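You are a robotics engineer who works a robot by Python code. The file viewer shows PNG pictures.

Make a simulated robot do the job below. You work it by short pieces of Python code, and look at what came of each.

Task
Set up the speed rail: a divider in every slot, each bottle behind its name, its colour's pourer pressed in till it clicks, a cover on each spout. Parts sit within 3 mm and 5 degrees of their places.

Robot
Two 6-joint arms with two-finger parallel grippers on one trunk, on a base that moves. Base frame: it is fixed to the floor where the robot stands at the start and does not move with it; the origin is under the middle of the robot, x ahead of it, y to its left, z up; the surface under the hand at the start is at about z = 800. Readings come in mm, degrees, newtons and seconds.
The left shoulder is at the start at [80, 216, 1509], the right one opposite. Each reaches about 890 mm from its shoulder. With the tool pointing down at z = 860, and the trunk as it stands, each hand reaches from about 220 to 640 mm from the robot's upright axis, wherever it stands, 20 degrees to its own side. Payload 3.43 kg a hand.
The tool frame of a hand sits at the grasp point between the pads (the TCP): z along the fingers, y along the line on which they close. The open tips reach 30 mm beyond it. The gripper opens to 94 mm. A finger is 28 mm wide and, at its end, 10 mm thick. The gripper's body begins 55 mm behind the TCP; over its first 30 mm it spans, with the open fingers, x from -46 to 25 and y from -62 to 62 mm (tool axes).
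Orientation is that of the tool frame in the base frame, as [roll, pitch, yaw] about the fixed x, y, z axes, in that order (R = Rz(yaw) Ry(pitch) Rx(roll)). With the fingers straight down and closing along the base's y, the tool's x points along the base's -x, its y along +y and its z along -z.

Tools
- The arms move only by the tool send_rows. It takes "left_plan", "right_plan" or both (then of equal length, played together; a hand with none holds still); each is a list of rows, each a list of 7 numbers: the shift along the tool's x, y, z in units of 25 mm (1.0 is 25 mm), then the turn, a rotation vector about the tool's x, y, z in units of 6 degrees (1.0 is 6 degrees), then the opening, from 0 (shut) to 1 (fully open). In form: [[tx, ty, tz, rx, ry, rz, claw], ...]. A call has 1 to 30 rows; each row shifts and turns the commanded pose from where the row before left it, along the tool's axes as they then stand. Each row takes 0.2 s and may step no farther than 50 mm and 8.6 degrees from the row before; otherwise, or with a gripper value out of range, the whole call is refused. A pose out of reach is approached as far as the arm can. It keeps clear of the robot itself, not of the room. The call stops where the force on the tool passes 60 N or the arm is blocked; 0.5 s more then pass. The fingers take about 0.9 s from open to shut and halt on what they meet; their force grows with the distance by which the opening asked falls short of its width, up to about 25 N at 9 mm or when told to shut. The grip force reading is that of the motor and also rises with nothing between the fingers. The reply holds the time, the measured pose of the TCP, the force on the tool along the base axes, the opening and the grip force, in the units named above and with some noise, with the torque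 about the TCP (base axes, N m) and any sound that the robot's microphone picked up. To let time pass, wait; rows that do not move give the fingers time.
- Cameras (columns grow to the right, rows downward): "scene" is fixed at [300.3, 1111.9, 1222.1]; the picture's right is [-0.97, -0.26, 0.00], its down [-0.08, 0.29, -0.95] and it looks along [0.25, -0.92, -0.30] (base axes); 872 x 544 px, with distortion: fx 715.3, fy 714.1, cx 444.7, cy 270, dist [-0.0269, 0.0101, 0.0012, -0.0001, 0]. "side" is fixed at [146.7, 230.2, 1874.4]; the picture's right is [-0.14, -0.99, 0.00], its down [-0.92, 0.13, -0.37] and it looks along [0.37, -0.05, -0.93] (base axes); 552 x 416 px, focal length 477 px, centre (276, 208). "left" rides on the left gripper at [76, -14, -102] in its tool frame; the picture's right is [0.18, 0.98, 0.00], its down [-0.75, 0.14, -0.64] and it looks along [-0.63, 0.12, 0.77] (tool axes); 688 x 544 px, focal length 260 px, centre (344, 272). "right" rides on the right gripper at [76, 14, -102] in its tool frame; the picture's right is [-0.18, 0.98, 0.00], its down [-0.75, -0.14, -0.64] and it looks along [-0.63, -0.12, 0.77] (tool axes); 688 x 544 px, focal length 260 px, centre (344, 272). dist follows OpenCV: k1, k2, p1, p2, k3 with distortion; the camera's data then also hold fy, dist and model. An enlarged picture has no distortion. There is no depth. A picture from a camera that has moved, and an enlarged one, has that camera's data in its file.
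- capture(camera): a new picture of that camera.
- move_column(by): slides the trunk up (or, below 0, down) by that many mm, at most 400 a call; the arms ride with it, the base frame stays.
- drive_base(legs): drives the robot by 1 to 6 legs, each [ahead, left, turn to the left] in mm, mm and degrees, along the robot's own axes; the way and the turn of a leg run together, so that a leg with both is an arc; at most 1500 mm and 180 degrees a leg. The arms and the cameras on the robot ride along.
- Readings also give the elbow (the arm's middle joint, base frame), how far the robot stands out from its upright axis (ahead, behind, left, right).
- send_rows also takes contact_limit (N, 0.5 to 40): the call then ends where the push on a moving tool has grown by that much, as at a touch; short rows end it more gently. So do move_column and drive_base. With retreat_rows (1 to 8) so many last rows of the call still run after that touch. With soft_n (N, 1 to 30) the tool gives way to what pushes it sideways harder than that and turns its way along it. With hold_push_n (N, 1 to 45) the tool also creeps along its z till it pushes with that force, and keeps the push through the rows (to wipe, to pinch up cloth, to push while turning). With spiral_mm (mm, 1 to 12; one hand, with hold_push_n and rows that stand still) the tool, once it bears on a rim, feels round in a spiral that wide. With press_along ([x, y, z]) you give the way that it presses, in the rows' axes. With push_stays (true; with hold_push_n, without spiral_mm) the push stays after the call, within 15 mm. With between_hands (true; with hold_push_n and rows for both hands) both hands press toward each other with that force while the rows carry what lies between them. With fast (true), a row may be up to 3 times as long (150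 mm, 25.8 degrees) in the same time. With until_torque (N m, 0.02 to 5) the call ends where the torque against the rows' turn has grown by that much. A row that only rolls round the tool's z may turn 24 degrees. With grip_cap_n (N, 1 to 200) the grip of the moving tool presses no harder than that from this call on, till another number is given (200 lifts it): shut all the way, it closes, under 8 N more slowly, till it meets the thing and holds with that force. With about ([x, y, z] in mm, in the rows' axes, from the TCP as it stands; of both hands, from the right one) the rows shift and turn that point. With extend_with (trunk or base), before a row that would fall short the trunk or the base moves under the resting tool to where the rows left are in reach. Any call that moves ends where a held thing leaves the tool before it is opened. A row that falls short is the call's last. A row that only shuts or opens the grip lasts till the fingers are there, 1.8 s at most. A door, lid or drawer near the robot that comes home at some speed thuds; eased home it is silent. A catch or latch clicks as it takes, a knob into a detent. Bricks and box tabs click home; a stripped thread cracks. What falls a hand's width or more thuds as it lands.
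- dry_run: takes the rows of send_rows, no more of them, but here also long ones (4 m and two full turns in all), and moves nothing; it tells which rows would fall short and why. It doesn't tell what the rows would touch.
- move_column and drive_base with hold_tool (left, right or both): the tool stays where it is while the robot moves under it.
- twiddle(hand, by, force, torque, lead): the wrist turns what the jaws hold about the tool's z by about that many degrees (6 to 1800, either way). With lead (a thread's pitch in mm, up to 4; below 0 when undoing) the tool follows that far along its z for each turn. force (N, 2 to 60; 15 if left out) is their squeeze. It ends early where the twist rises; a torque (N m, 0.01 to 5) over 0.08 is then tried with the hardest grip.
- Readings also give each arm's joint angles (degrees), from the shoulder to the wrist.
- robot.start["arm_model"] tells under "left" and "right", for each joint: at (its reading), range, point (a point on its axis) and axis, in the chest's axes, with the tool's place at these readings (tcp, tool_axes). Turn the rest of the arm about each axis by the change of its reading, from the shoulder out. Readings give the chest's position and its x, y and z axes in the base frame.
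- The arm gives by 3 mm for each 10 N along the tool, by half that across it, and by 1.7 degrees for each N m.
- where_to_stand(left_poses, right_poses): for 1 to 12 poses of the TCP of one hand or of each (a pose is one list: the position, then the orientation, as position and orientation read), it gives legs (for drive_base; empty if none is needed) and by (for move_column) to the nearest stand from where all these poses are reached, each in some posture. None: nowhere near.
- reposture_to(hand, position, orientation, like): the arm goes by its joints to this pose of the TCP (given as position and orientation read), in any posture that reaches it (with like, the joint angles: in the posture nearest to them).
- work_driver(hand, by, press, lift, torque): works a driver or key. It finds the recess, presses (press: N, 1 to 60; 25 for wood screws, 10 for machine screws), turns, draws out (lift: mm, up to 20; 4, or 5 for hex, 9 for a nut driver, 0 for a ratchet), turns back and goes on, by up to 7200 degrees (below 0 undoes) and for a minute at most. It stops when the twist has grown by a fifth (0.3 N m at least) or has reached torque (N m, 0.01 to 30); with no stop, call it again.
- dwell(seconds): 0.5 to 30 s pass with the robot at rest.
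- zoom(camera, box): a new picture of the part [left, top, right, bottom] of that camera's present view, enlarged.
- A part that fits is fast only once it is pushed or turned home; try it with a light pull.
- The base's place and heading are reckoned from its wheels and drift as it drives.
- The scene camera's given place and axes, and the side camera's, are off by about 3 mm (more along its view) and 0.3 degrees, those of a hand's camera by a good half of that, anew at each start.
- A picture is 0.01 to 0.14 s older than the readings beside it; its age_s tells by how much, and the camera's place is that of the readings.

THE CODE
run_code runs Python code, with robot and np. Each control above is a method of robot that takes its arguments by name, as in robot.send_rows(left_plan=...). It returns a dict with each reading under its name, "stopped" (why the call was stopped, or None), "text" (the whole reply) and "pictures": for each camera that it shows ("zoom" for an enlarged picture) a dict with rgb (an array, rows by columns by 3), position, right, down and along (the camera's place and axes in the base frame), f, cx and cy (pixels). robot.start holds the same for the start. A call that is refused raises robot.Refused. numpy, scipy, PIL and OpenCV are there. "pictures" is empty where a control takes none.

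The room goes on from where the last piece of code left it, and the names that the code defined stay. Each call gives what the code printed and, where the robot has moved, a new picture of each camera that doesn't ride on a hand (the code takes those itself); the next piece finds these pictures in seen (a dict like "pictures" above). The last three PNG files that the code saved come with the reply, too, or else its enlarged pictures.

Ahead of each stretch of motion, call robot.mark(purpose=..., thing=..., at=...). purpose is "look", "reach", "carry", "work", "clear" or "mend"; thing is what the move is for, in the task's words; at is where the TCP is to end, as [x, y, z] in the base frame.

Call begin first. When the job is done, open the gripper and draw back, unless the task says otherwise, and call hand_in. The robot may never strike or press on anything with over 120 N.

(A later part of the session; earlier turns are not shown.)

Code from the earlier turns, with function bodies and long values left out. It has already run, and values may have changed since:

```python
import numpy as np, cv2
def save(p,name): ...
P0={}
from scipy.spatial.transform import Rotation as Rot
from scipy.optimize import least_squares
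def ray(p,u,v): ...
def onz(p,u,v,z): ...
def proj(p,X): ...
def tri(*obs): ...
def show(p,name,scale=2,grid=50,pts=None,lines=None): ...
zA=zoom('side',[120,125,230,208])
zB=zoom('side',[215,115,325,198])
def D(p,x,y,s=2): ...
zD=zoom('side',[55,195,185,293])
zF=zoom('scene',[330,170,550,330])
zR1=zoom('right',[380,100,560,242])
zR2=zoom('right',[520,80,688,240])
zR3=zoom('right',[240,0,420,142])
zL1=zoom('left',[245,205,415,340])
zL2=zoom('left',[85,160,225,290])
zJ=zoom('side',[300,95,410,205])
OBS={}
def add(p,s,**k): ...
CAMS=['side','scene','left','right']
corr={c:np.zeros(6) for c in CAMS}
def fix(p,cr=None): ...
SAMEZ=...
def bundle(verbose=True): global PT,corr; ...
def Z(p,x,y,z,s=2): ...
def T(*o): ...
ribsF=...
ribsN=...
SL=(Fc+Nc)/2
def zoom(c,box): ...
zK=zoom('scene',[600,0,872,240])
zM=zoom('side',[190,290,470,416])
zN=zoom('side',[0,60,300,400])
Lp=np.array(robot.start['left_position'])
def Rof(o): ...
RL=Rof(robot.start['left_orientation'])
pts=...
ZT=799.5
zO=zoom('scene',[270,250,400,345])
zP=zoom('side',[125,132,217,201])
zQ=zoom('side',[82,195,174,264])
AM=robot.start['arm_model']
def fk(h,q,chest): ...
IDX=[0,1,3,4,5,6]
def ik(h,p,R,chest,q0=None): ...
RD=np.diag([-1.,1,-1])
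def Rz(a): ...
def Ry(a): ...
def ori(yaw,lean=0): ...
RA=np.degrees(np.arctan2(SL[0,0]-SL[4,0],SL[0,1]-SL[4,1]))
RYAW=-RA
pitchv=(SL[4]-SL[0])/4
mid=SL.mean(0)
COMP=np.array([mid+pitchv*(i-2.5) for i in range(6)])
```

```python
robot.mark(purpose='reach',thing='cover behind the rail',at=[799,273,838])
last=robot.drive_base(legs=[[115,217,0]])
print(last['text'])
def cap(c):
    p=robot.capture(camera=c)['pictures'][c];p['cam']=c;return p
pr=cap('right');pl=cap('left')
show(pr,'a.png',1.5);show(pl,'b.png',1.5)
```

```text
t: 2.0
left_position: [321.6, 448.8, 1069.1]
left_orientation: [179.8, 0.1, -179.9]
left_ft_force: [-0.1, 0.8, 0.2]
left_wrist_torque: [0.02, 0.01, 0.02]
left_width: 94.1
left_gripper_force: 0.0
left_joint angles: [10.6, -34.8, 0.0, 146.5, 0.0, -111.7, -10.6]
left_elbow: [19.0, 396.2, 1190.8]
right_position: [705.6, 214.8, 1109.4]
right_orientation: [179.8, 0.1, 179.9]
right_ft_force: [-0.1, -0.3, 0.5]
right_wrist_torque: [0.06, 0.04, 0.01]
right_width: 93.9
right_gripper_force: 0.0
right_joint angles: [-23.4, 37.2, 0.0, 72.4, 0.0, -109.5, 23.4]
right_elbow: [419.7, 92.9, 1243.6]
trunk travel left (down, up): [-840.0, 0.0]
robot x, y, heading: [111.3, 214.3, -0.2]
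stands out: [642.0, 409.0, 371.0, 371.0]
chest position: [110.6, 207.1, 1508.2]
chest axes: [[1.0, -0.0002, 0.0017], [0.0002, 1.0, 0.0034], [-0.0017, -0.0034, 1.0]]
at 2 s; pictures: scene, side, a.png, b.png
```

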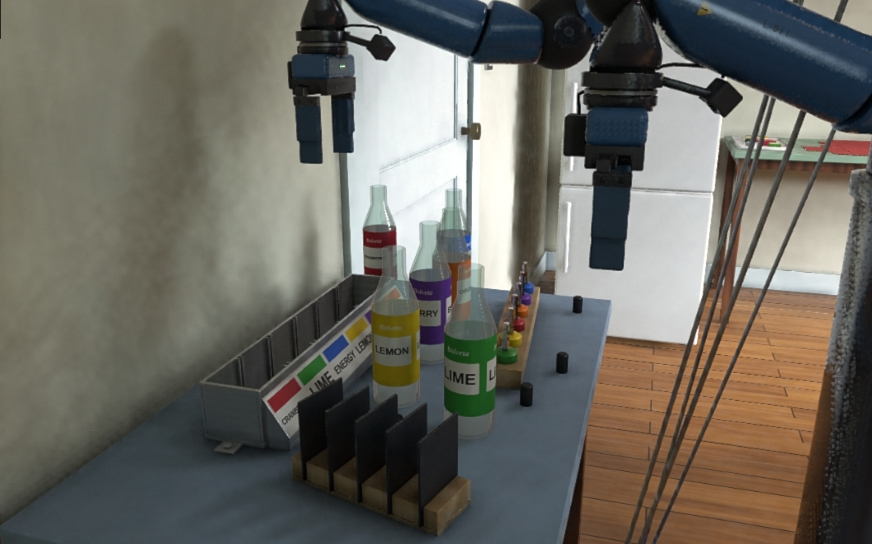

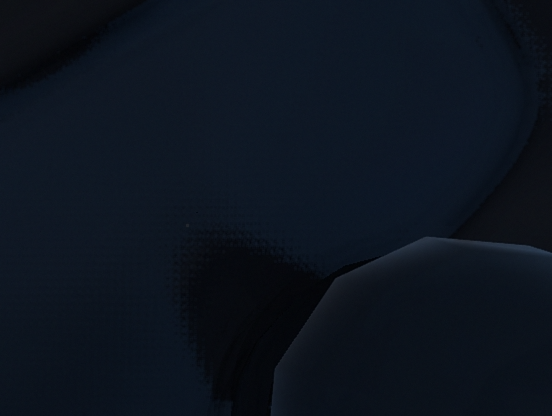

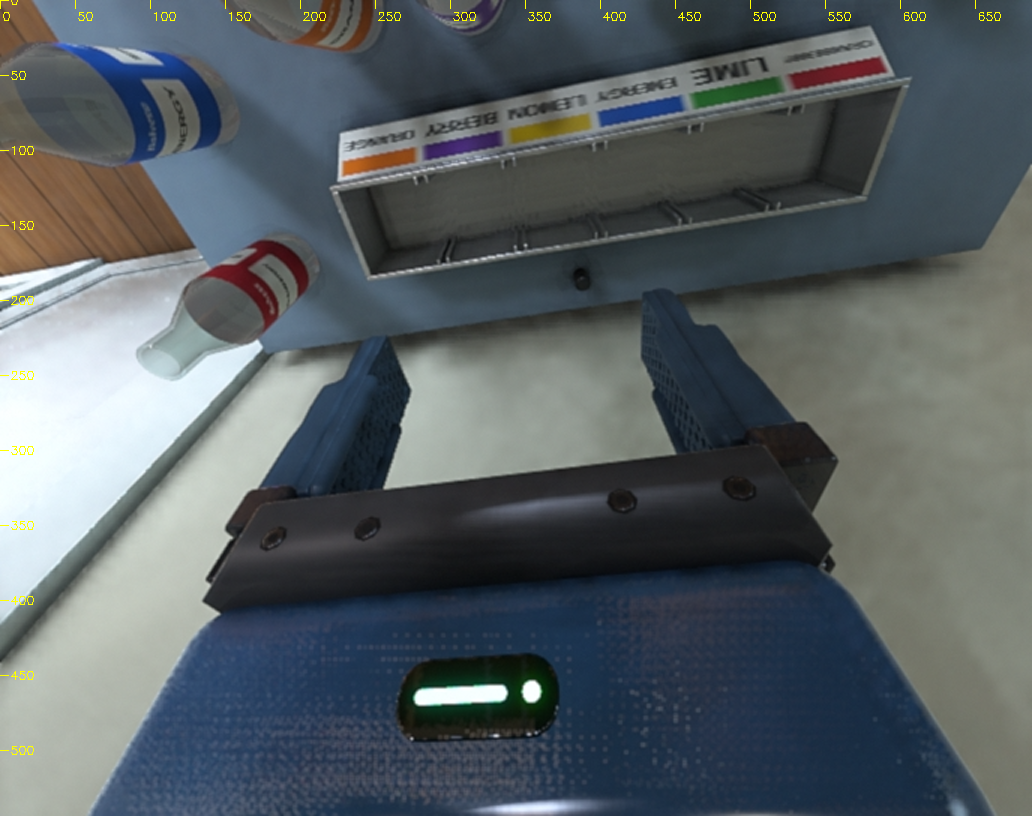

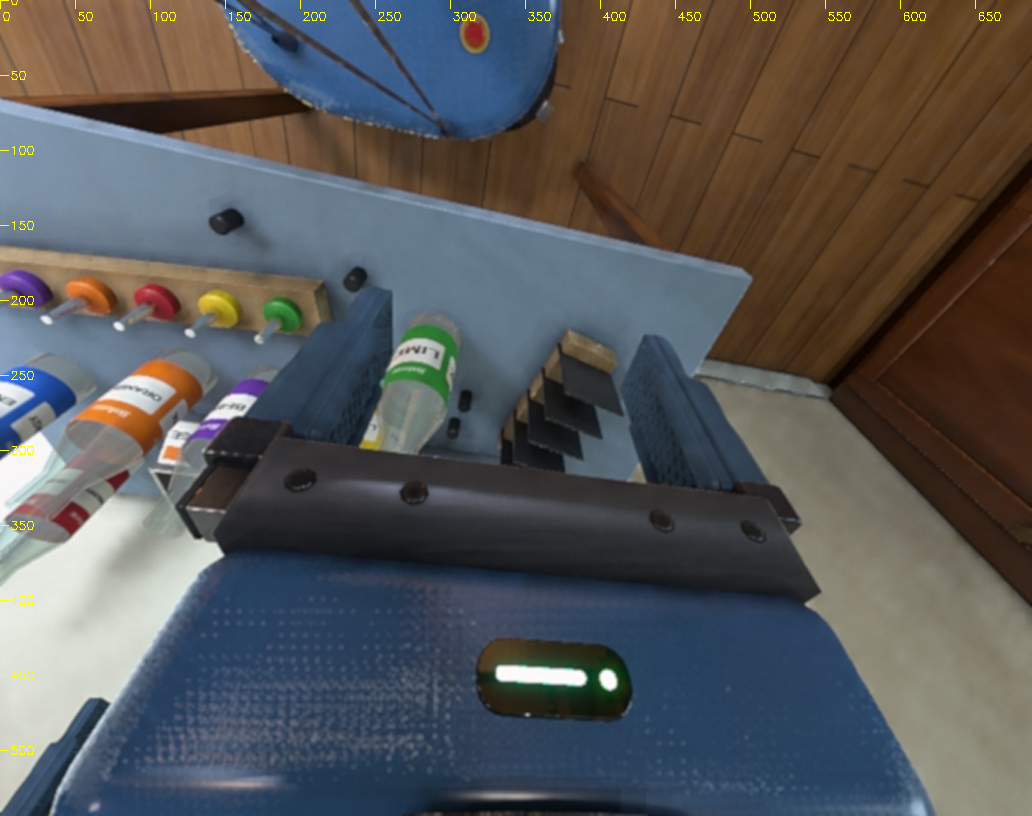

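```python
r=robot.capture(camera='right');print(r['text'])
zr1=zoom('right',[200,10,420,200]);zr2=zoom('right',[400,0,620,174]);zr3=zoom('right',[80,140,230,260])
print(zr1['position'],zr2['position'],zr3['position'])
nm=['oTR','oBR','oTL','oBL','pTR','pBR','pTL','yTR','yBR','yTL','yBL','bTR','bBR','bTL','bBL','gTR','gBR','gTL','gBL','rTL','rTR','rBL','rBR','c4','railFR','railFL','railNL']
pp=[PT[n] for n in nm]
show(fix(zr1),'a.png',1.5,pts=pp);show(fix(zr2),'b.png',1.5,pts=pp);show(fix(zr3),'c.png',1.5,pts=[[731.1,-29.6,994.4]])
```

```text
taken
[ 629.5  229.2 1211.8] [ 629.5  229.2 1211.8] [ 629.5  229.2 1211.8]
at 2 s; pictures: a.png, b.png, c.png
```

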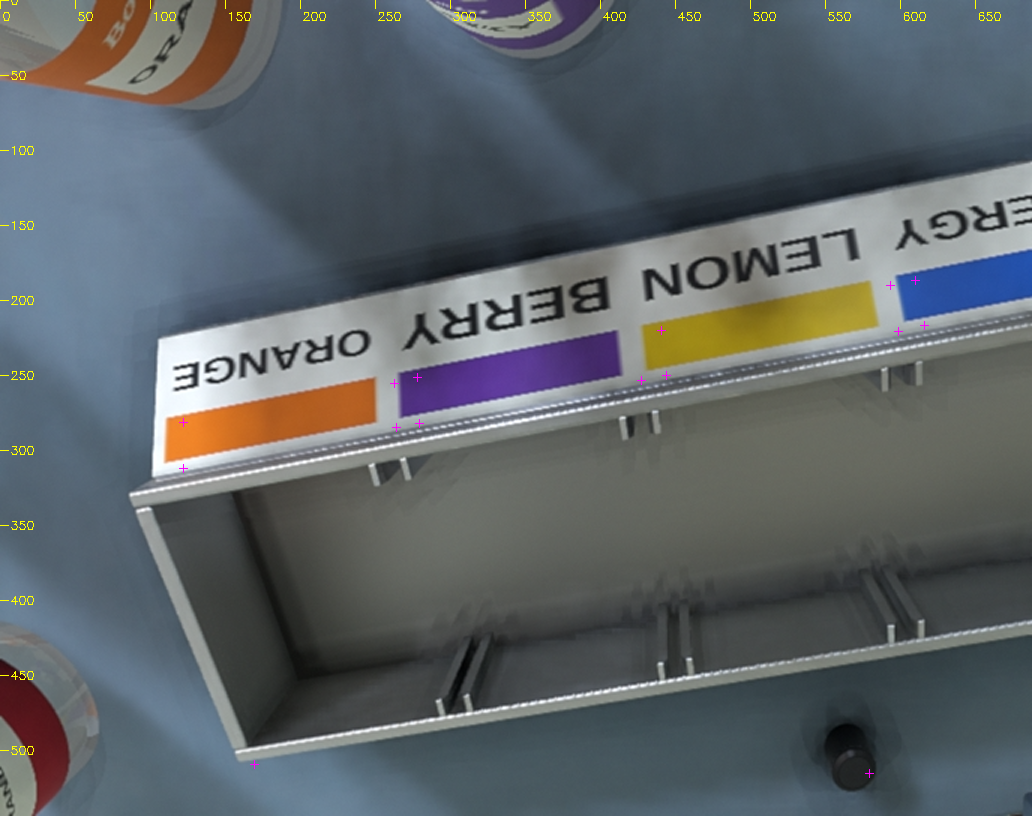

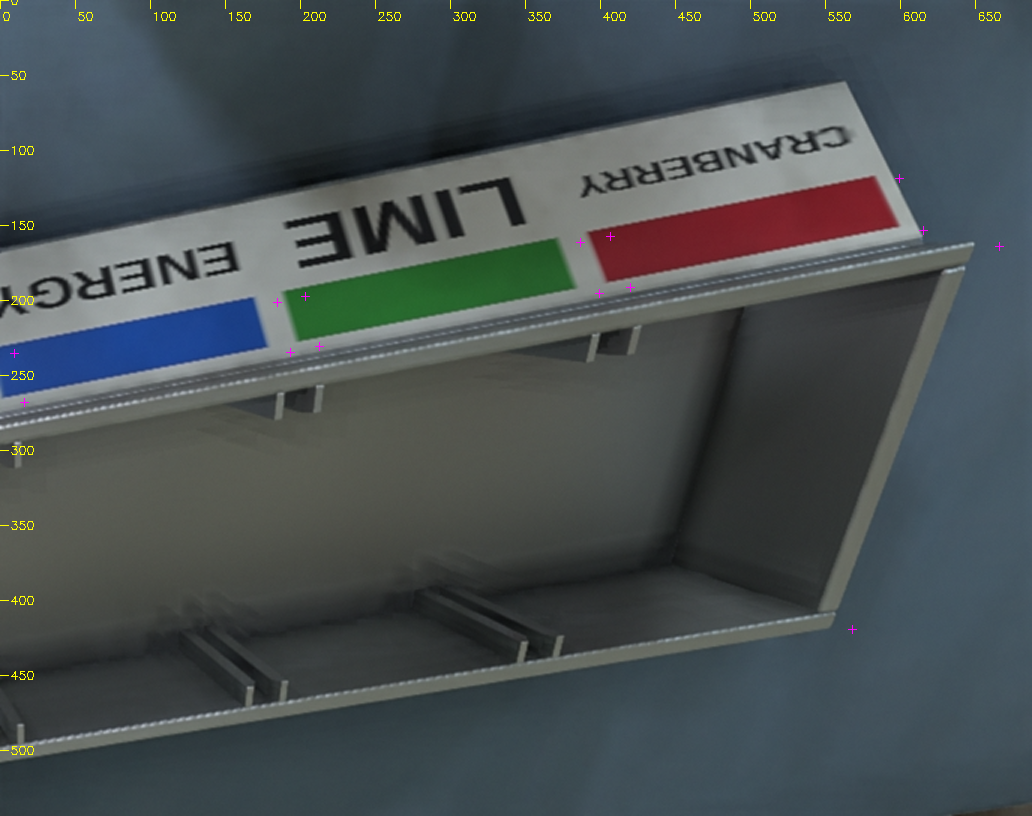

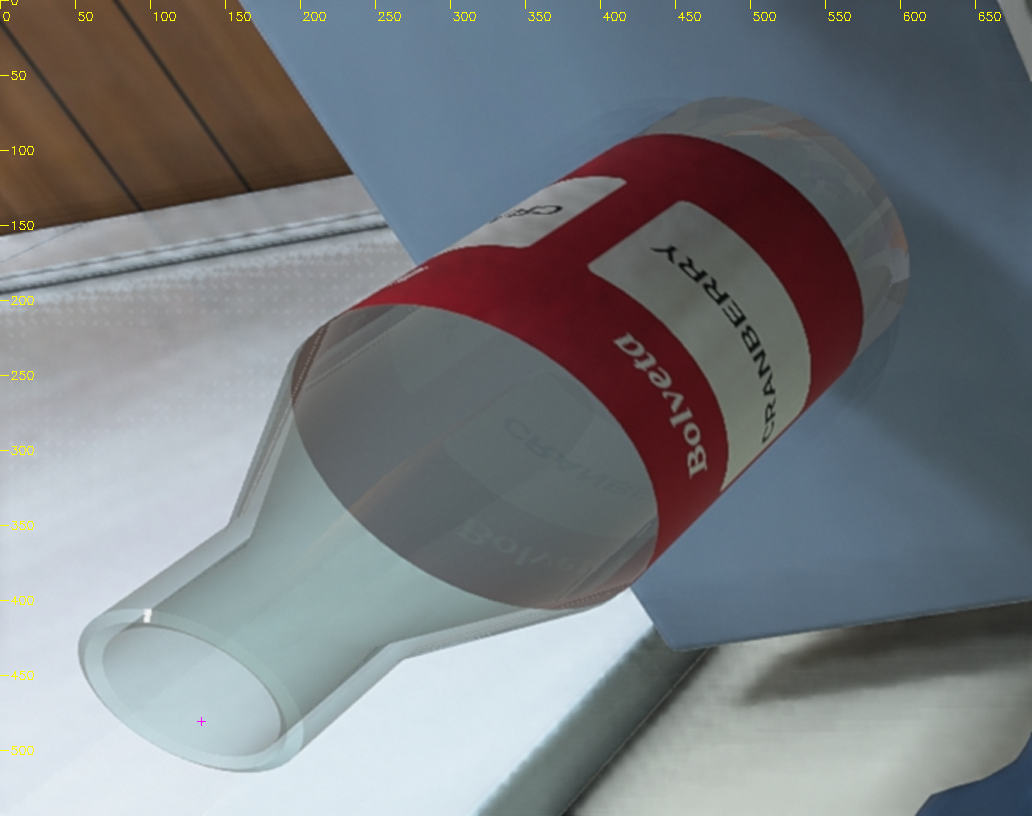

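```python
zl1=zoom('left',[20,120,260,240]);zl2=zoom('left',[285,205,435,323]);zs1=zoom('scene',[530,60,750,280])
show(zl1,'a.png',1.5);show(zl2,'b.png',1.5);show(zs1,'c.png',1.5)
```

```text
at 2 s; pictures: a.png, b.png, c.png
```

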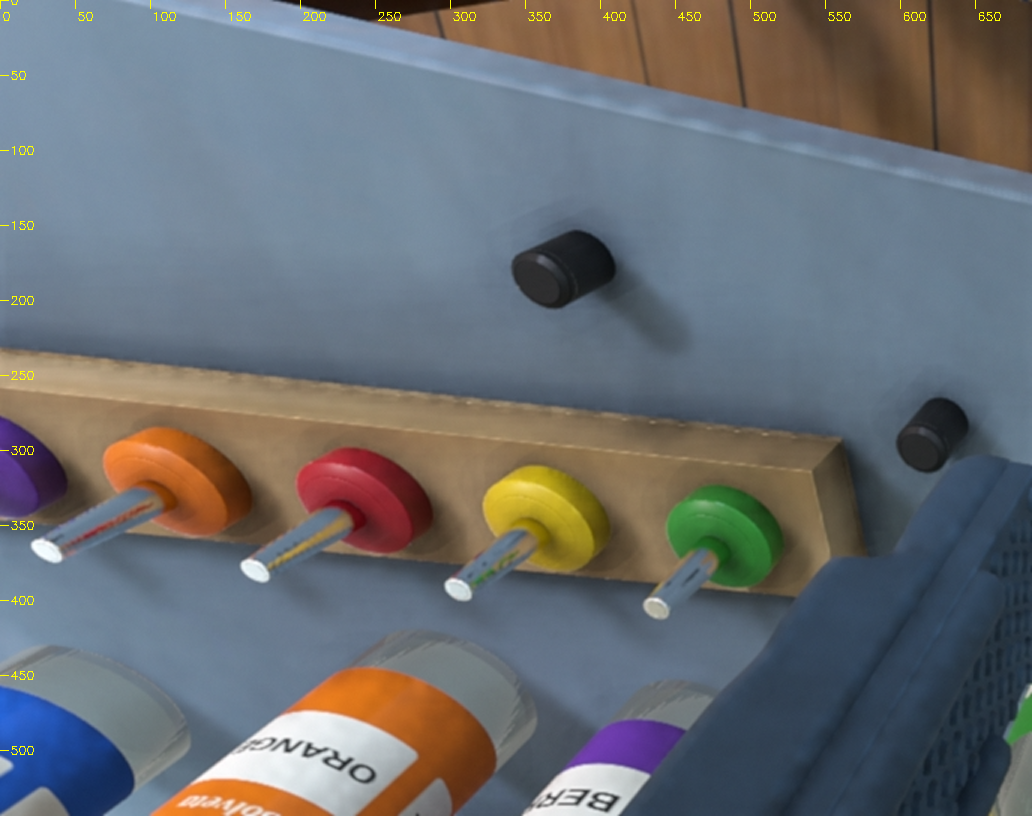

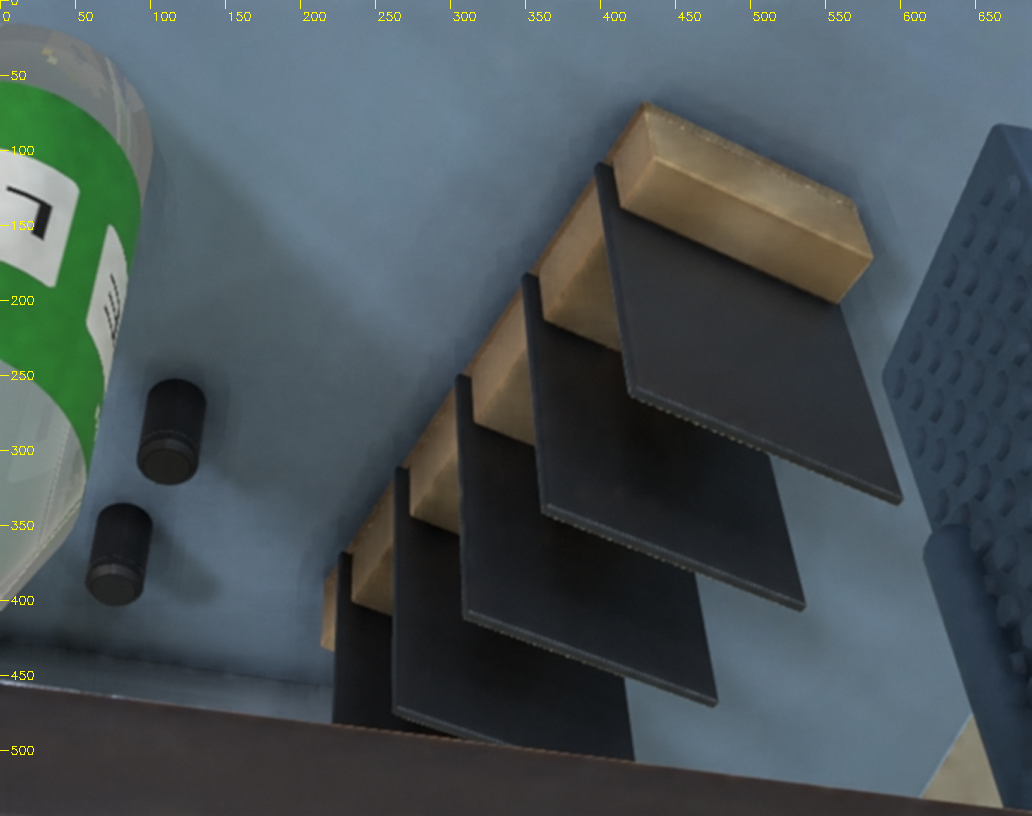

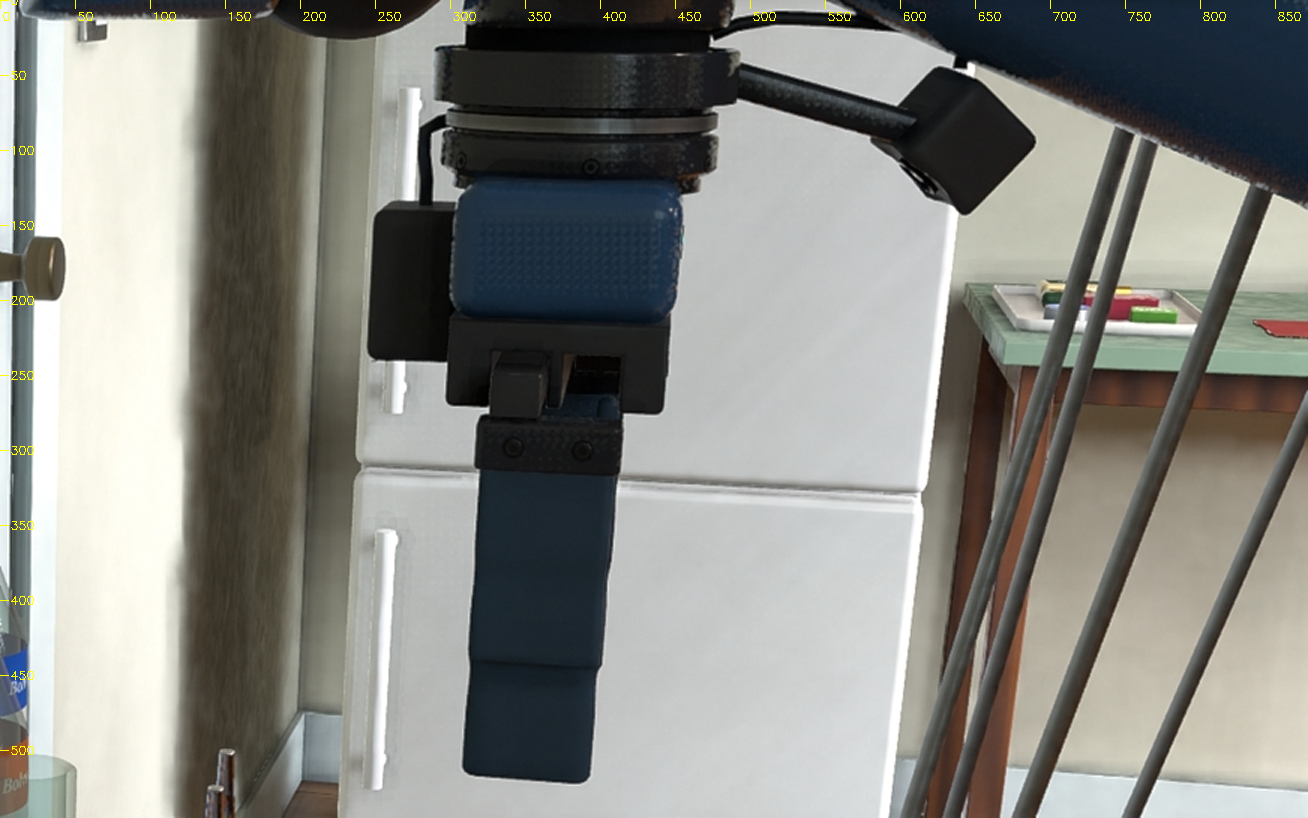

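```python
for p in (zR1,zR2,zR3,P0['right'],zL1,zL2,P0['left']): p['old']=True
G=np.zeros(3)
def fix(p,cr=None,g=None):
    if p.get('fixed'): return p
    c=(cr or corr)[p['cam']];g=G if g is None else g
    Rm=np.stack([p['right'],p['down'],p['along']],1)
    U,_,Vt=np.linalg.svd(Rm);Rm=U@Vt
    q=dict(p);pos=p['position']+Rm@c[:3]
    R2=Rm@Rot.from_rotvec(np.radians(c[3:])).as_matrix()
    if p['cam'] in('side','scene') or p.get('old'):
        Rg=Rz(g[2]);c0=np.array([600,280,0.]);pos=Rg@(pos-c0)+c0+[g[0],g[1],0];R2=Rg@R2
    q['position']=pos;q['right'],q['down'],q['along']=R2.T;q['fixed']=True
    return q
add(zr1,1.5,oTR=(165,463),oBR=(165,418),oTL=(377,422),oBL=(375,377),pTR=(400,418),pBR=(397,373),pTL=(622,374),yTR=(646,370),yBR=(642,326),yTL=(878,326),yBL=(871,280),bTR=(904,321),bBR=(896,275),railFR=(238,760),c4=(853,772))
add(zr2,1.5,bTL=(268,347),bBL=(254,296),gTR=(297,342),gBR=(282,291),gTL=(576,288),gBL=(558,237),rTR=(607,282),rBR=(587,231),rTL=(899,226),rBL=(876,175),railNL=(975,243),railFL=(831,627))
add(zl1,1.5,so=(46,549),sr=(255,570),sy=(458,589),sg=(656,607),c2=(537,282),c1=(920,450),kNL=(811,470))
add(zl2,1.5,d5b=(629,394),d5a=(901,501),d4b=(543,511),d4a=(804,608),d3b=(465,616),d3a=(716,703),d2b=(394,712),c6=(168,466),c5=(115,589))
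add(zQ,2,c5=(1030,206));add(zD,2,c5=(960,145),c6=(934,305))
SAMEZ[1]+=['c5','c6']
# rib tops
for i in range(10):
    p,x,y=ribsF[i];add(p,2,**{'F%d'%i:(x,y)});p,x,y=ribsN[i];add(p,2,**{'N%d'%i:(x,y)})
add(zr1,1.5,F9=(441,708),F8=(468,703),F7=(661,671),F6=(690,666),F5=(891,634),F4=(921,629),N9=(375,474),N8=(406,468),N7=(624,427),N6=(656,421),N5=(885,378),N4=(919,372))
add(zr2,1.5,F3=(249,697),F2=(284,691),F1=(522,652),F0=(558,646),N3=(280,405),N2=(319,398),N1=(593,347),N0=(635,339))
SAMEZ[3]+=['F%d'%i for i in range(10)]+['N%d'%i for i in range(10)]
add(zA,2,Blemon=(706,591));add(zB,2,Bberry=(414,628),Borange=(865,598));add(zJ,2,Benergy=(635,427));add(zD,2,Blime=(976,347))
add(zF,1.5,Blemon=(419,401),Bberry=(603,270),Borange=(713,199),Benergy=(724,102),Blime=(813,494),Bcran=(340,82));add(zr3,1.5,Bcran=(193,690))
SAMEZ.append(['Blemon','Bberry','Borange','Benergy','Blime','Bcran'])
# known robot points: (picture,u,v,point,old?)
RP=[(D(zs1,526,779,1.5),np.array(last['left_position'])+Rof(last['left_orientation'])@[0,57,30],False),
    (D(zK,728.5,760,1.5),Lp+RL@np.array([0,57,30]),True)]
def bundle(verbose=True):
    global corr,PT,G
    names=[n for n in OBS if len(OBS[n])>=2]
    X0=np.array([PT[n] if n in PT else tri(*[(fix(p),u,v) for p,u,v in OBS[n]])[0] for n in names])
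    pics={}
    for n in names:
        for p,u,v in OBS[n]: pics[id(p)]=p
    def res(x,detail=False):
        cr={c:x[6*i:6*i+6] for i,c in enumerate(CAMS)};g=x[24:27]
        X=dict(zip(names,x[27:].reshape(-1,3)))
        fp={k:fix(p,cr,g) for k,p in pics.items()}
        r=[];det={}
        for n in names:
            for p,u,v in OBS[n]:
                q=fp[id(p)];d=X[n]-q['position'];zc=d@q['along']
                e=np.array([d@q['right']-(u-q['cx'])*zc/q['f'],d@q['down']-(v-q['cy'])*zc/q['f']])
                r+=list(e/0.35);det.setdefault(n,[]).append((p['cam'][:2],round(float(np.hypot(*e)),1)))
        for (p,u,v),Xk,old in RP:
            q=fix(p,cr,np.zeros(3) if old else g);d=Xk-q['position'];zc=d@q['along']
            e=np.array([d@q['right']-(u-q['cx'])*zc/q['f'],d@q['down']-(v-q['cy'])*zc/q['f']]);r+=list(e/0.4);det.setdefault('RP',[]).append(np.round(e,1))
        for c in CAMS:
            s=np.array([2,2,4,.2,.2,.2]) if c in('side','scene') else np.array([1.1,1.1,2,.11,.11,.11])
            r+=list(cr[c]/s)
        for gg in SAMEZ:
            zz=np.array([X[n][2] for n in gg if n in X]);r+=list((zz-zz.mean())/0.3)
        return (X,det) if detail else np.array(r)
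    x0=np.r_[np.concatenate([corr[c] for c in CAMS]),G,X0.ravel()]
    s=least_squares(res,x0,loss='soft_l1',f_scale=2,max_nfev=25)
    corr={c:s.x[6*i:6*i+6] for i,c in enumerate(CAMS)};G=s.x[24:27]
    PT,det=res(s.x,True)
    for c in CAMS: print(c,[round(float(a),2) for a in corr[c]])
    print('G',[round(float(a),2) for a in G],det['RP'])
    for n in names:
        if verbose or max(e for _,e in det[n])>.6: print(n,np.round(PT[n],1),det[n])
bundle()
```

```text
side [0.89, 0.16, 3.55, 0.01, -0.0, 0.17]
scene [-2.41, -0.87, 1.03, 0.04, -0.17, 0.04]
left [1.05, -2.06, -2.42, -0.32, -0.05, 0.04]
right [-0.2, -0.01, -0.54, 0.04, 0.07, -0.31]
G [-1.65, -4.91, -0.05] [array([-0.2,  0.3]), array([ 0.4, -0.2])]
yTR [664.3 218.7 855.1] [('si', 0.1), ('ri', 0.1), ('ri', 0.2), ('ri', 0.1)]
pTL [664.1 212.1 855.1] [('si', 0.1), ('ri', 0.2), ('ri', 0.3)]
pTR [662.8 150.5 855. ] [('si', 0.2), ('ri', 0.2), ('ri', 0.1)]
oTL [662.6 144.  855. ] [('si', 0.2), ('ri', 0.3), ('ri', 0.2)]
oTR [661.2  82.5 855. ] [('si', 0.3), ('ri', 0.2), ('ri', 0.2)]
oBR [652.   82.7 842.3] [('si', 0.1), ('ri', 0.1), ('ri', 0.0)]
oBL [653.6 144.1 841.7] [('si', 0.1), ('ri', 0.2), ('ri', 0.1)]
pBR [653.7 150.7 842.2] [('si', 0.3), ('ri', 0.1), ('ri', 0.2)]
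yBR [655.5 219.1 841.7] [('si', 0.1), ('ri', 0.1), ('ri', 0.0), ('ri', 0.0)]
yTL [665.7 280.  855.1] [('si', 0.1), ('ri', 0.0), ('ri', 0.1)]
yBL [656.8 280.5 842.3] [('si', 0.2), ('ri', 0.3), ('ri', 0.2)]
screwR [702.2  61.7 804.3] [('si', 0.1), ('ri', 0.1)]
railFR [739.8  73.4 869.4] [('si', 0.1), ('ri', 0.4), ('sc', 0.6), ('ri', 0.3)]
c4 [797.7 268.3 824.9] [('si', 0.4), ('ri', 0.4), ('ri', 0.3), ('ri', 0.5)]
bTR [665.8 286.8 855.1] [('ri', 0.3), ('si', 0.3), ('sc', 0.1), ('ri', 0.0)]
bBR [657.  287.2 841.8] [('ri', 0.2), ('si', 0.1), ('sc', 0.1), ('ri', 0.2)]
bTL [667.4 348.3 855.1] [('ri', 0.1), ('si', 0.1), ('sc', 0.1), ('ri', 0.1)]
bBL [658.5 348.6 842. ] [('ri', 0.4), ('sc', 0.1), ('ri', 0.3)]
gTR [667.6 354.9 855.1] [('ri', 0.2), ('si', 0.3), ('sc', 0.2), ('ri', 0.1)]
gBR [658.6 355.2 841.9] [('ri', 0.3), ('sc', 0.1), ('ri', 0.2)]
gTL [669.1 416.4 855.1] [('ri', 0.1), ('si', 0.2), ('sc', 0.1), ('ri', 0.2)]
gBL [660.2 416.8 842.1] [('ri', 0.3), ('si', 0.4), ('sc', 0.2), ('ri', 0.3)]
rTL [670.7 484.4 855.1] [('si', 0.2), ('sc', 0.3), ('ri', 0.2)]
rTR [669.2 423.  855.1] [('si', 0.0), ('sc', 0.2), ('ri', 0.1)]
rBR [660.2 423.3 841.9] [('si', 0.1), ('sc', 0.1), ('ri', 0.2)]
rBL [661.6 484.8 842.1] [('si', 0.1), ('sc', 0.2), ('ri', 0.1)]
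railFL [750.2 489.5 869.6] [('si', 0.2), ('sc', 0.2), ('ri', 0.1)]
railNL [674.8 491.2 869.6] [('si', 0.2), ('sc', 0.2), ('ri', 0.1)]
foot [644.5 488.2 800.1] [('si', 0.0), ('sc', 0.0)]
sg [451.6 248.9 878.4] [('sc', 0.4), ('si', 0.3), ('le', 0.8), ('le', 0.3)]
sy [455.7 193.  878.4] [('sc', 0.3), ('si', 0.2), ('le', 1.2), ('le', 0.4)]
sr [459.7 137.  878.5] [('sc', 0.2), ('si', 0.3), ('le', 0.3)]
so [463.5  80.9 878.5] [('sc', 0.3), ('si', 0.2), ('le', 0.2)]
sp [467.5  25.1 878.4] [('sc', 0.2), ('si', 0.2)]
sb [471.7 -30.9 878.2] [('sc', 0.2), ('si', 0.2), ('ri', 0.2)]
c1 [413.5 311.6 825. ] [('sc', 0.6), ('si', 0.3), ('le', 1.1), ('le', 0.2)]
c2 [381.2 206.8 825. ] [('sc', 0.2), ('si', 0.4), ('le', 0.8), ('le', 0.4)]
c3 [381.6 -31.7 824.7] [('sc', 0.2), ('si', 0.8), ('le', 0.7)]
kNL [426.1 276.9 826.2] [('sc', 0.7), ('si', 0.2), ('le', 0.5), ('le', 0.2)]
kNR [449.8 -62.1 826. ] [('sc', 0.2), ('si', 0.3), ('le', 0.3)]
kFR [497.2 -59.3 826. ] [('sc', 0.2), ('si', 0.4), ('ri', 0.4)]
kFL [473.3 280.7 826. ] [('si', 0.2), ('le', 0.3)]
d1a [602.4 542.1 892.4] [('si', 0.0), ('sc', 0.1)]
d2a [568.7 552.2 892.4] [('si', 0.1), ('sc', 0.1)]
d3a [535.1 562.1 892.5] [('si', 0.2), ('sc', 0.3), ('le', 0.0)]
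d4a [501.3 572.  892.5] [('si', 0.2), ('sc', 0.2), ('le', 0.2)]
d5a [467.7 581.8 892.3] [('si', 0.0), ('sc', 0.0), ('le', 0.1)]
d1b [584.6 479.1 892.1] [('si', 0.2), ('sc', 0.3)]
d2b [550.9 489.1 892.2] [('si', 0.2), ('sc', 0.6), ('le', 0.6)]
d3b [517.2 499.  892.2] [('si', 0.1), ('sc', 0.6), ('le', 0.5)]
d4b [483.7 508.8 892.2] [('si', 0.1), ('sc', 0.6), ('le', 0.4)]
d5b [450.2 518.7 892.2] [('si', 0.2), ('sc', 0.8), ('le', 0.6)]
c6 [544.1 428.7 825. ] [('le', 0.4), ('si', 0.4)]
c5 [590.1 419.  825. ] [('le', 0.6), ('si', 0.1), ('si', 0.5)]
F0 [742.1 422.2 869.6] [('si', 0.1), ('ri', 0.1)]
N0 [679.2 423.9 869.7] [('si', 0.2), ('ri', 0.2)]
F1 [742.  413.6 869.6] [('si', 0.1), ('ri', 0.1)]
N1 [679.  415.1 869.7] [('si', 0.2), ('ri', 0.1)]
F2 [740.6 354.2 869.6] [('si', 0.1), ('ri', 0.1)]
N2 [677.6 355.8 869.6] [('si', 0.1), ('ri', 0.1)]
F3 [740.4 345.5 869.6] [('si', 0.2), ('ri', 0.2)]
N3 [677.3 347.  869.7] [('si', 0.2), ('ri', 0.1)]
F4 [738.9 286.  869.6] [('si', 0.1), ('ri', 0.1)]
N4 [675.8 287.7 869.6] [('si', 0.1), ('ri', 0.1)]
F5 [738.7 277.4 869.6] [('si', 0.1), ('ri', 0.1)]
N5 [675.6 279.  869.7] [('si', 0.2), ('ri', 0.1)]
F6 [737.2 218.  869.6] [('si', 0.2), ('ri', 0.2)]
N6 [674.3 219.5 869.7] [('si', 0.3), ('ri', 0.2)]
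F7 [737.  209.4 869.6] [('si', 0.0), ('ri', 0.0)]
N7 [674.  211.  869.6] [('si', 0.1), ('ri', 0.1)]
F8 [735.7 149.8 869.6] [('si', 0.1), ('ri', 0.1)]
N8 [672.7 151.7 869.6] [('si', 0.1), ('ri', 0.1)]
F9 [735.6 141.3 869.6] [('si', 0.2), ('ri', 0.2)]
N9 [672.5 142.9 869.6] [('si', 0.2), ('ri', 0.2)]
Blemon [572.2 338.7 995.2] [('si', 0.0), ('sc', 0.1)]
Bberry [566.9 205.1 995.3] [('si', 0.1), ('sc', 0.1)]
Borange [560.5 113.5 995.2] [('si', 0.1), ('sc', 0.1)]
Benergy [593.9 -28.4 995.2] [('si', 0.0), ('sc', 0.1)]
Blime [467.6 386.4 995.2] [('si', 0.0), ('sc', 0.1)]
Bcran [726.2 -26.3 995.4] [('sc', 0.5), ('ri', 0.3)]
at 2 s; pictures: none, as the robot has not moved
```

```python
ZT=800.0;ZF=804.0
def update_geo():
    global SL,COMP,RYAW,RAILC
    Fp=np.array([PT['F%d'%i] for i in range(10)]);Np=np.array([PT['N%d'%i] for i in range(10)])
    s=(Fp[::2]+Fp[1::2]+Np[::2]+Np[1::2])/4
    k=np.arange(5)-2;RAILC=s.mean(0);pv=(k[:,None]*s).sum(0)/10
    SL=RAILC+k[:,None]*pv;COMP=RAILC+(np.arange(6)-2.5)[:,None]*pv
    RYAW=-np.degrees(np.arctan2(-pv[0],-pv[1]))
update_geo();print(SL,COMP,RYAW)
DIV=[(PT['d%da'%i]+PT['d%db'%i])/2 for i in range(1,6)]
dv=np.mean([PT['d%da'%i]-PT['d%db'%i] for i in range(1,6)],0);DYAW=np.degrees(np.arctan2(dv[1],dv[0]));print(np.array(DIV),DYAW,np.linalg.norm(dv))
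def sbox(c,half,yaw):
    Rb=Rz(yaw);c=np.array(c,float);half=np.array(half,float)
    def f(P):
        q=np.abs((P-c)@Rb)-half
        return np.linalg.norm(np.maximum(q,0),axis=1)+np.minimum(q.max(1),0)
    return f
def srev(c,prof):
    c=np.array(c,float);pr=np.array(prof,float)
    def f(P):
        r=np.linalg.norm(P[:,:2]-c[:2],axis=1);z=P[:,2]-c[2];Q=np.stack([r,z],1)
        poly=np.vstack([[0,pr[0,1]],pr,[0,pr[-1,1]]]);d=np.full(len(P),1e9)
        for a,b in zip(poly[:-1],poly[1:]):
            t=np.clip((Q-a)@(b-a)/((b-a)@(b-a)),0,1);d=np.minimum(d,np.linalg.norm(Q-a-t[:,None]*(b-a),axis=1))
        ins=(z>pr[0,1])&(z<pr[-1,1])&(r<np.interp(z,pr[:,1],pr[:,0]))
        return np.where(ins,-d,d)
    return f
PB=[(28.7,0),(28.7,125),(14.4,163),(14.4,195.2)];PP=[(16,0),(16,12),(5,15.5),(3.7,52)];PC=[(8,0),(8,25)]
W={}
W['table']=sbox([588,288,ZT-15],[250,400,15],RYAW);W['wall']=sbox([850+50,268,1000],[50,2000,1000],RYAW)
Rr=Rz(RYAW)
W['railF']=sbox([*(RAILC+Rr@[35.7,0,0])[:2],835],[2,208,35],RYAW);W['railN']=sbox([*(RAILC+Rr@[-35.7,0,0])[:2],835],[2,208,35],RYAW)
W['railL']=sbox([*(RAILC+Rr@[0,206,0])[:2],835],[37,2,35],RYAW);W['railR']=sbox([*(RAILC+Rr@[0,-206,0])[:2],835],[37,2,35],RYAW)
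W['label']=sbox([*(RAILC+Rr@[-52,0,0])[:2],828],[15,206,30],RYAW)
W['drack']=sbox([*np.mean(DIV,0)[:2],814],[33,86,14],DYAW)
for i in range(5): W['d%d'%(i+1)]=sbox([*DIV[i][:2],848],[33,1.6,44.3],DYAW)
kc=np.mean([PT[k] for k in('kNL','kNR','kFR','kFL')],0);W['prack']=sbox([*kc[:2],813],[24,170,13],4.0)
for n in 'lemon berry orange energy lime cran'.split(): W['B'+n]=srev([*PT['B'+n][:2],ZT],PB)
for n in 'gyropb': W['s'+n]=srev([*PT['s'+n][:2],826.3],PP)
for i in range(1,7): W['c%d'%i]=srev([*PT['c%d'%i][:2],ZT],PC)
def grid(xs,ys,zs): return np.array([(x,y,z) for x in xs for y in ys for z in zs],float)
def ring(prof,dz=8):
    out=[];pr=np.array(prof,float)
    for z in np.r_[np.arange(pr[0,1],pr[-1,1],dz),pr[-1,1]]:
        r=np.interp(z,pr[:,1],pr[:,0]);out+=[(r*np.cos(a),r*np.sin(a),z) for a in np.linspace(0,2*np.pi,16,endpoint=False)]
    return np.array(out)
def hand_pts(h,w):
    a=w/2;sg=-1 if h=='left' else 1
    fi=np.vstack([grid([-14,-7,0,7,14],[a,a+10,-a,-a-10],[30,20,10]),grid([-15,0,15],[a,a+17,-a,-a-17],[8,-5,-18,-31,-43,-55])])
    bo=np.vstack([grid([-25,0,25],np.linspace(-50,50,9),[-55,-70,-85,-105]),grid([-46],[-22,0,22],[-66,-83,-101]),ring([(36,-160),(36,-105)],14)])
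    return {'fing':(fi,0),'body':(bo,0),'cam':(np.array([[87.,16*sg,-113]]),21),'wrist':(np.array([[0,0,-205.],[0,0,-175]]),48)}
HELD={'left':None,'right':None}
def pose(h,r=None):
    r=r or last
    return np.array(r[h+'_position'],float),Rof(r[h+'_orientation'])
def path(p0,R0,c0,wps,v=38,om=7.2,sm=1.6):
    # wps: (pos,R,claw[,v]) ; claw switches at the start of its leg
    ts=[0];Ps=[p0];Qs=[Rot.from_matrix(R0).as_quat()];Cs=[c0];Rp=R0
    for w in wps:
        p=np.array(w[0],float);Rn=Rp if w[1] is None else w[1];vv=w[3] if len(w)>3 else v
        ang=np.degrees(np.linalg.norm(Rot.from_matrix(Rp.T@Rn).as_rotvec()))
        ts.append(ts[-1]+max(np.linalg.norm(p-Ps[-1])/vv,ang/om,1e-3));Ps.append(p)
        q=Rot.from_matrix(Rn).as_quat();Qs.append(q if q@Qs[-1]>0 else -q);Cs.append(Cs[-1] if w[2] is None else w[2]);Rp=Rn
    n=int(np.ceil(ts[-1]+sm));ts=np.array(ts)*(n-sm)/ts[-1];A=np.c_[np.array(Ps),np.array(Qs)]
    out=[]
    for k in range(1,n+1):
        tt=k-sm*(np.arange(20)+.5)/20
        a=np.array([np.interp(tt,ts,A[:,j]).mean() for j in range(7)])
        i=min(max(np.searchsorted(ts,k-1-sm*.5+.5,side='right'),1),len(Cs)-1)
        out.append((a[:3],Rot.from_quat(a[3:]).as_matrix(),Cs[i]))
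    return out
def rows(p0,R0,poses):
    out=[]
    for p,R,c in poses:
        out.append([*(R0.T@(p-p0)/25),*(np.degrees(Rot.from_matrix(R0.T@R).as_rotvec())/6),float(c)]);p0,R0=p,R
    return [[float(x) for x in r] for r in out]
CLAW={'left':1.0,'right':1.0}
def check(h,poses,ignore=(),thr=12,chest=None,p0R0=None,w0=None):
    chest=np.array(last['chest position']) if chest is None else np.array(chest,float)
    q=np.array(last[h+'_joint angles']);best={};ikbad=[]
    p0,R0=p0R0 or pose(h);w=last[h+'_width'] if w0 is None else w0
    for k,(p,R,c) in enumerate(poses):
        q,e=ik(h,p,R,chest,q)
        if e>1: ikbad.append((k,round(e,1)))
        J=fk(h,q,chest)[2];fa=J[3]+np.linspace(0,1,12)[:,None]*(J[5]-J[3])
        if HELD[h] is None and k>=1: w+=np.clip(c*94-w,-20,20)
        hp=hand_pts(h,w)
        if HELD[h] is not None: hp['held']=(HELD[h],0)
        dR=Rot.from_matrix(R0.T@R).as_rotvec()
        for part,(P,rad) in list(hp.items())+[('arm',(None,50))]:
            Pw=fa if P is None else np.vstack([p0+(p-p0)*s+P@(R0@Rot.from_rotvec(dR*s).as_matrix()).T for s in(.34,.67,1)])
            for n,f in W.items():
                if n in ignore: continue
                d=f(Pw).min()-rad
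                if d<best.get((part,n),(1e9,))[0]: best[(part,n)]=(d,k)
        p0,R0=p,R
    print(h,len(poses),'rows; ik short',ikbad,'q',np.round(q));print('  ',[(a,b,round(float(d),1),k) for (a,b),(d,k) in sorted(best.items(),key=lambda x:x[1][0]) if d<thr])
    return best
def plan(h,wps,**k):
    p,R=pose(h);return path(p,R,CLAW[h],wps,**k)
def brief(r,hs):
    print('t',r['t'],'stopped',r['stopped'],[l for l in r['text'].split('\n') if ':' not in l or l.split(':')[0] not in robot.start])
    for h in hs: print(' ',h,r[h+'_position'],r[h+'_orientation'],'F',r[h+'_ft_force'],'M',r[h+'_wrist_torque'],'w',r[h+'_width'],'g',r[h+'_gripper_force'],'chest',r['chest position'])
def run(left=None,right=None,**kw):
    global last
    pl={h:rows(*pose(h),ps) for h,ps in(('left',left),('right',right)) if ps}
    n=max(len(v) for v in pl.values())
    for h in pl: pl[h]+=[[0,0,0,0,0,0,pl[h][-1][6]]]*(n-len(pl[h]))
    for s in range(0,n,30):
        last=robot.send_rows(**{h+'_plan':v[s:s+30] for h,v in pl.items()},**kw)
        if last['stopped']: break
    for h in pl: CLAW[h]=pl[h][-1][6]
    brief(last,pl);return last
def grip(h,c,**kw):
    global last
    last=robot.send_rows(**{h+'_plan':[[0,0,0,0,0,0,float(c)]]},**kw);CLAW[h]=c;brief(last,[h]);return last
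for dz in(-150,-165,-180):
  for yaw,lean in((10,15),(10,18),(15,18),(20,15)):
    ch=np.array(last['chest position'])+[0,0,dz];Rg=ori(yaw,lean)
    g=np.array([*PT['c4'][:2],815])-Rg[:,2]*21
    print(dz,yaw,lean,np.round(g));check('right',[(g,Rg,.4)],ignore=['c4'],chest=ch,p0R0=(g,Rg),w0=38,thr=25)
```

```text
[[710.6 418.7 869.6]
 [708.9 350.6 869.6]
 [707.3 282.5 869.6]
 [705.7 214.5 869.6]
 [704.  146.4 869.6]] [[711.4 452.7 869.6]
 [709.8 384.7 869.6]
 [708.1 316.6 869.6]
 [706.5 248.5 869.6]
 [704.9 180.4 869.6]
 [703.2 112.4 869.6]] -1.3778311325605583
[[593.5 510.6 892.3]
 [559.8 520.7 892.3]
 [526.1 530.5 892.3]
 [492.5 540.4 892.4]
 [458.9 550.2 892.2]] 74.28923509641803 65.52058227615264
-150 10 15 [792. 267. 835.]
right 1 rows; ik short [(0, 6.5)] q [-26.  56.   0.  13.  -5. -53.  18.]
   [('fing', 'table', 2.7, 0), ('body', 'railF', 11.9, 0), ('fing', 'railF', 15.7, 0)]
-150 10 18 [791. 267. 835.]
right 1 rows; ik short [] q [-26.  55.   0.  13.  -6. -51.  19.]
   [('fing', 'table', 2.1, 0), ('body', 'railF', 9.6, 0), ('fing', 'railF', 12.6, 0), ('cam', 'railN', 24.6, 0)]
-150 15 18 [791. 267. 835.]
right 1 rows; ik short [] q [-26.  52.   0.  19.  -4. -54.  13.]
   [('fing', 'table', 2.1, 0), ('body', 'railF', 9.6, 0), ('fing', 'railF', 10.3, 0), ('cam', 'railN', 24.6, 0)]
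-150 20 15 [793. 266. 835.]
right 1 rows; ik short [(0, 5.2)] q [-25.  56.   0.  13.  -2. -53.   6.]
   [('fing', 'table', 2.7, 0), ('fing', 'railF', 11.4, 0), ('body', 'railF', 11.9, 0), ('body', 'wall', 23.8, 0)]
-165 10 15 [792. 267. 835.]
right 1 rows; ik short [] q [-26.  57.   0.  13.  -5. -55.  18.]
   [('fing', 'table', 2.7, 0), ('body', 'railF', 11.9, 0), ('fing', 'railF', 15.7, 0)]
-165 10 18 [791. 267. 835.]
right 1 rows; ik short [] q [-26.  49.   0.  29.  -6. -61.  18.]
   [('fing', 'table', 2.1, 0), ('body', 'railF', 9.6, 0), ('fing', 'railF', 12.6, 0), ('cam', 'railN', 24.6, 0)]
-165 15 18 [791. 267. 835.]
right 1 rows; ik short [] q [-26.  48.   0.  30.  -4. -61.  12.]
   [('fing', 'table', 2.1, 0), ('body', 'railF', 9.6, 0), ('fing', 'railF', 10.3, 0), ('cam', 'railN', 24.6, 0)]
-165 20 15 [793. 266. 835.]
right 1 rows; ik short [] q [-25.  55.   0.  17.  -2. -57.   6.]
   [('fing', 'table', 2.7, 0), ('fing', 'railF', 11.4, 0), ('body', 'railF', 11.9, 0), ('body', 'wall', 23.8, 0)]
-180 10 15 [792. 267. 835.]
right 1 rows; ik short [] q [-26.  52.   0.  27.  -5. -64.  17.]
   [('fing', 'table', 2.7, 0), ('body', 'railF', 11.9, 0), ('fing', 'railF', 15.7, 0)]
-180 10 18 [791. 267. 835.]
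right 1 rows; ik short [] q [-26.  47.   0.  36.  -5. -65.  18.]
   [('fing', 'table', 2.1, 0), ('body', 'railF', 9.6, 0), ('fing', 'railF', 12.6, 0), ('arm', 'Bberry', 23.8, 0), ('cam', 'railN', 24.6, 0)]
-180 15 18 [791. 267. 835.]
right 1 rows; ik short [] q [-26.  46.   0.  37.  -4. -65.  12.]
   [('fing', 'table', 2.1, 0), ('body', 'railF', 9.6, 0), ('fing', 'railF', 10.3, 0), ('arm', 'Bberry', 23.4, 0), ('cam', 'railN', 24.6, 0)]
-180 20 15 [793. 266. 835.]
right 1 rows; ik short [] q [-25.  51.   0.  29.  -1. -65.   5.]
   [('fing', 'table', 2.7, 0), ('fing', 'railF', 11.4, 0), ('body', 'railF', 11.9, 0), ('body', 'wall', 23.8, 0)]
at 2 s; pictures: none, as the robot has not moved
```

```python
ch=np.array(last['chest position'])+[0,0,-172];ok=True
for h in('left','right'):
    p,R=pose(h);p=p+[0,0,-172]
    b=check(h,[(p,R,1)],chest=ch,p0R0=(p,R),thr=45);ok&=min(d for d,k in b.values())>15
if ok:
    robot.mark(purpose='reach',thing='cover behind the rail',at=[792,267,838])
    last=robot.move_column(by=-172);brief(last,['left','right'])
    zr4=zoom('right',[330,120,530,280]);zl3=zoom('left',[280,220,480,340])
    show(fix(zr4),'a.png',1.5,pts=[PT[n] for n in PT]);show(fix(zl3),'b.png',1.5,pts=[PT[n] for n in PT])
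```

```text
left 1 rows; ik short [] q [  11.  -35.    0.  147.   -0. -112.  -11.]
   []
right 1 rows; ik short [] q [ -23.   37.    0.   72.    0. -109.   24.]
   [('fing', 'railF', 41.6, 0), ('fing', 'railN', 41.8, 0)]
t 4.7 stopped None []
  left [323.6, 453.4, 896.4] [180.0, 0.2, 180.0] F [-0.8, 0.1, -0.5] M [0.0, 0.0, 0.0] w 94.1 g 0.1 chest [113.7, 212.9, 1337.1]
  right [707.7, 219.9, 937.2] [179.9, 0.0, -179.9] F [0.6, 0.9, 0.0] M [0.01, 0.02, -0.01] w 93.9 g 0.0 chest [113.7, 212.9, 1337.1]
at 5 s; pictures: scene, side, a.png, b.png
```

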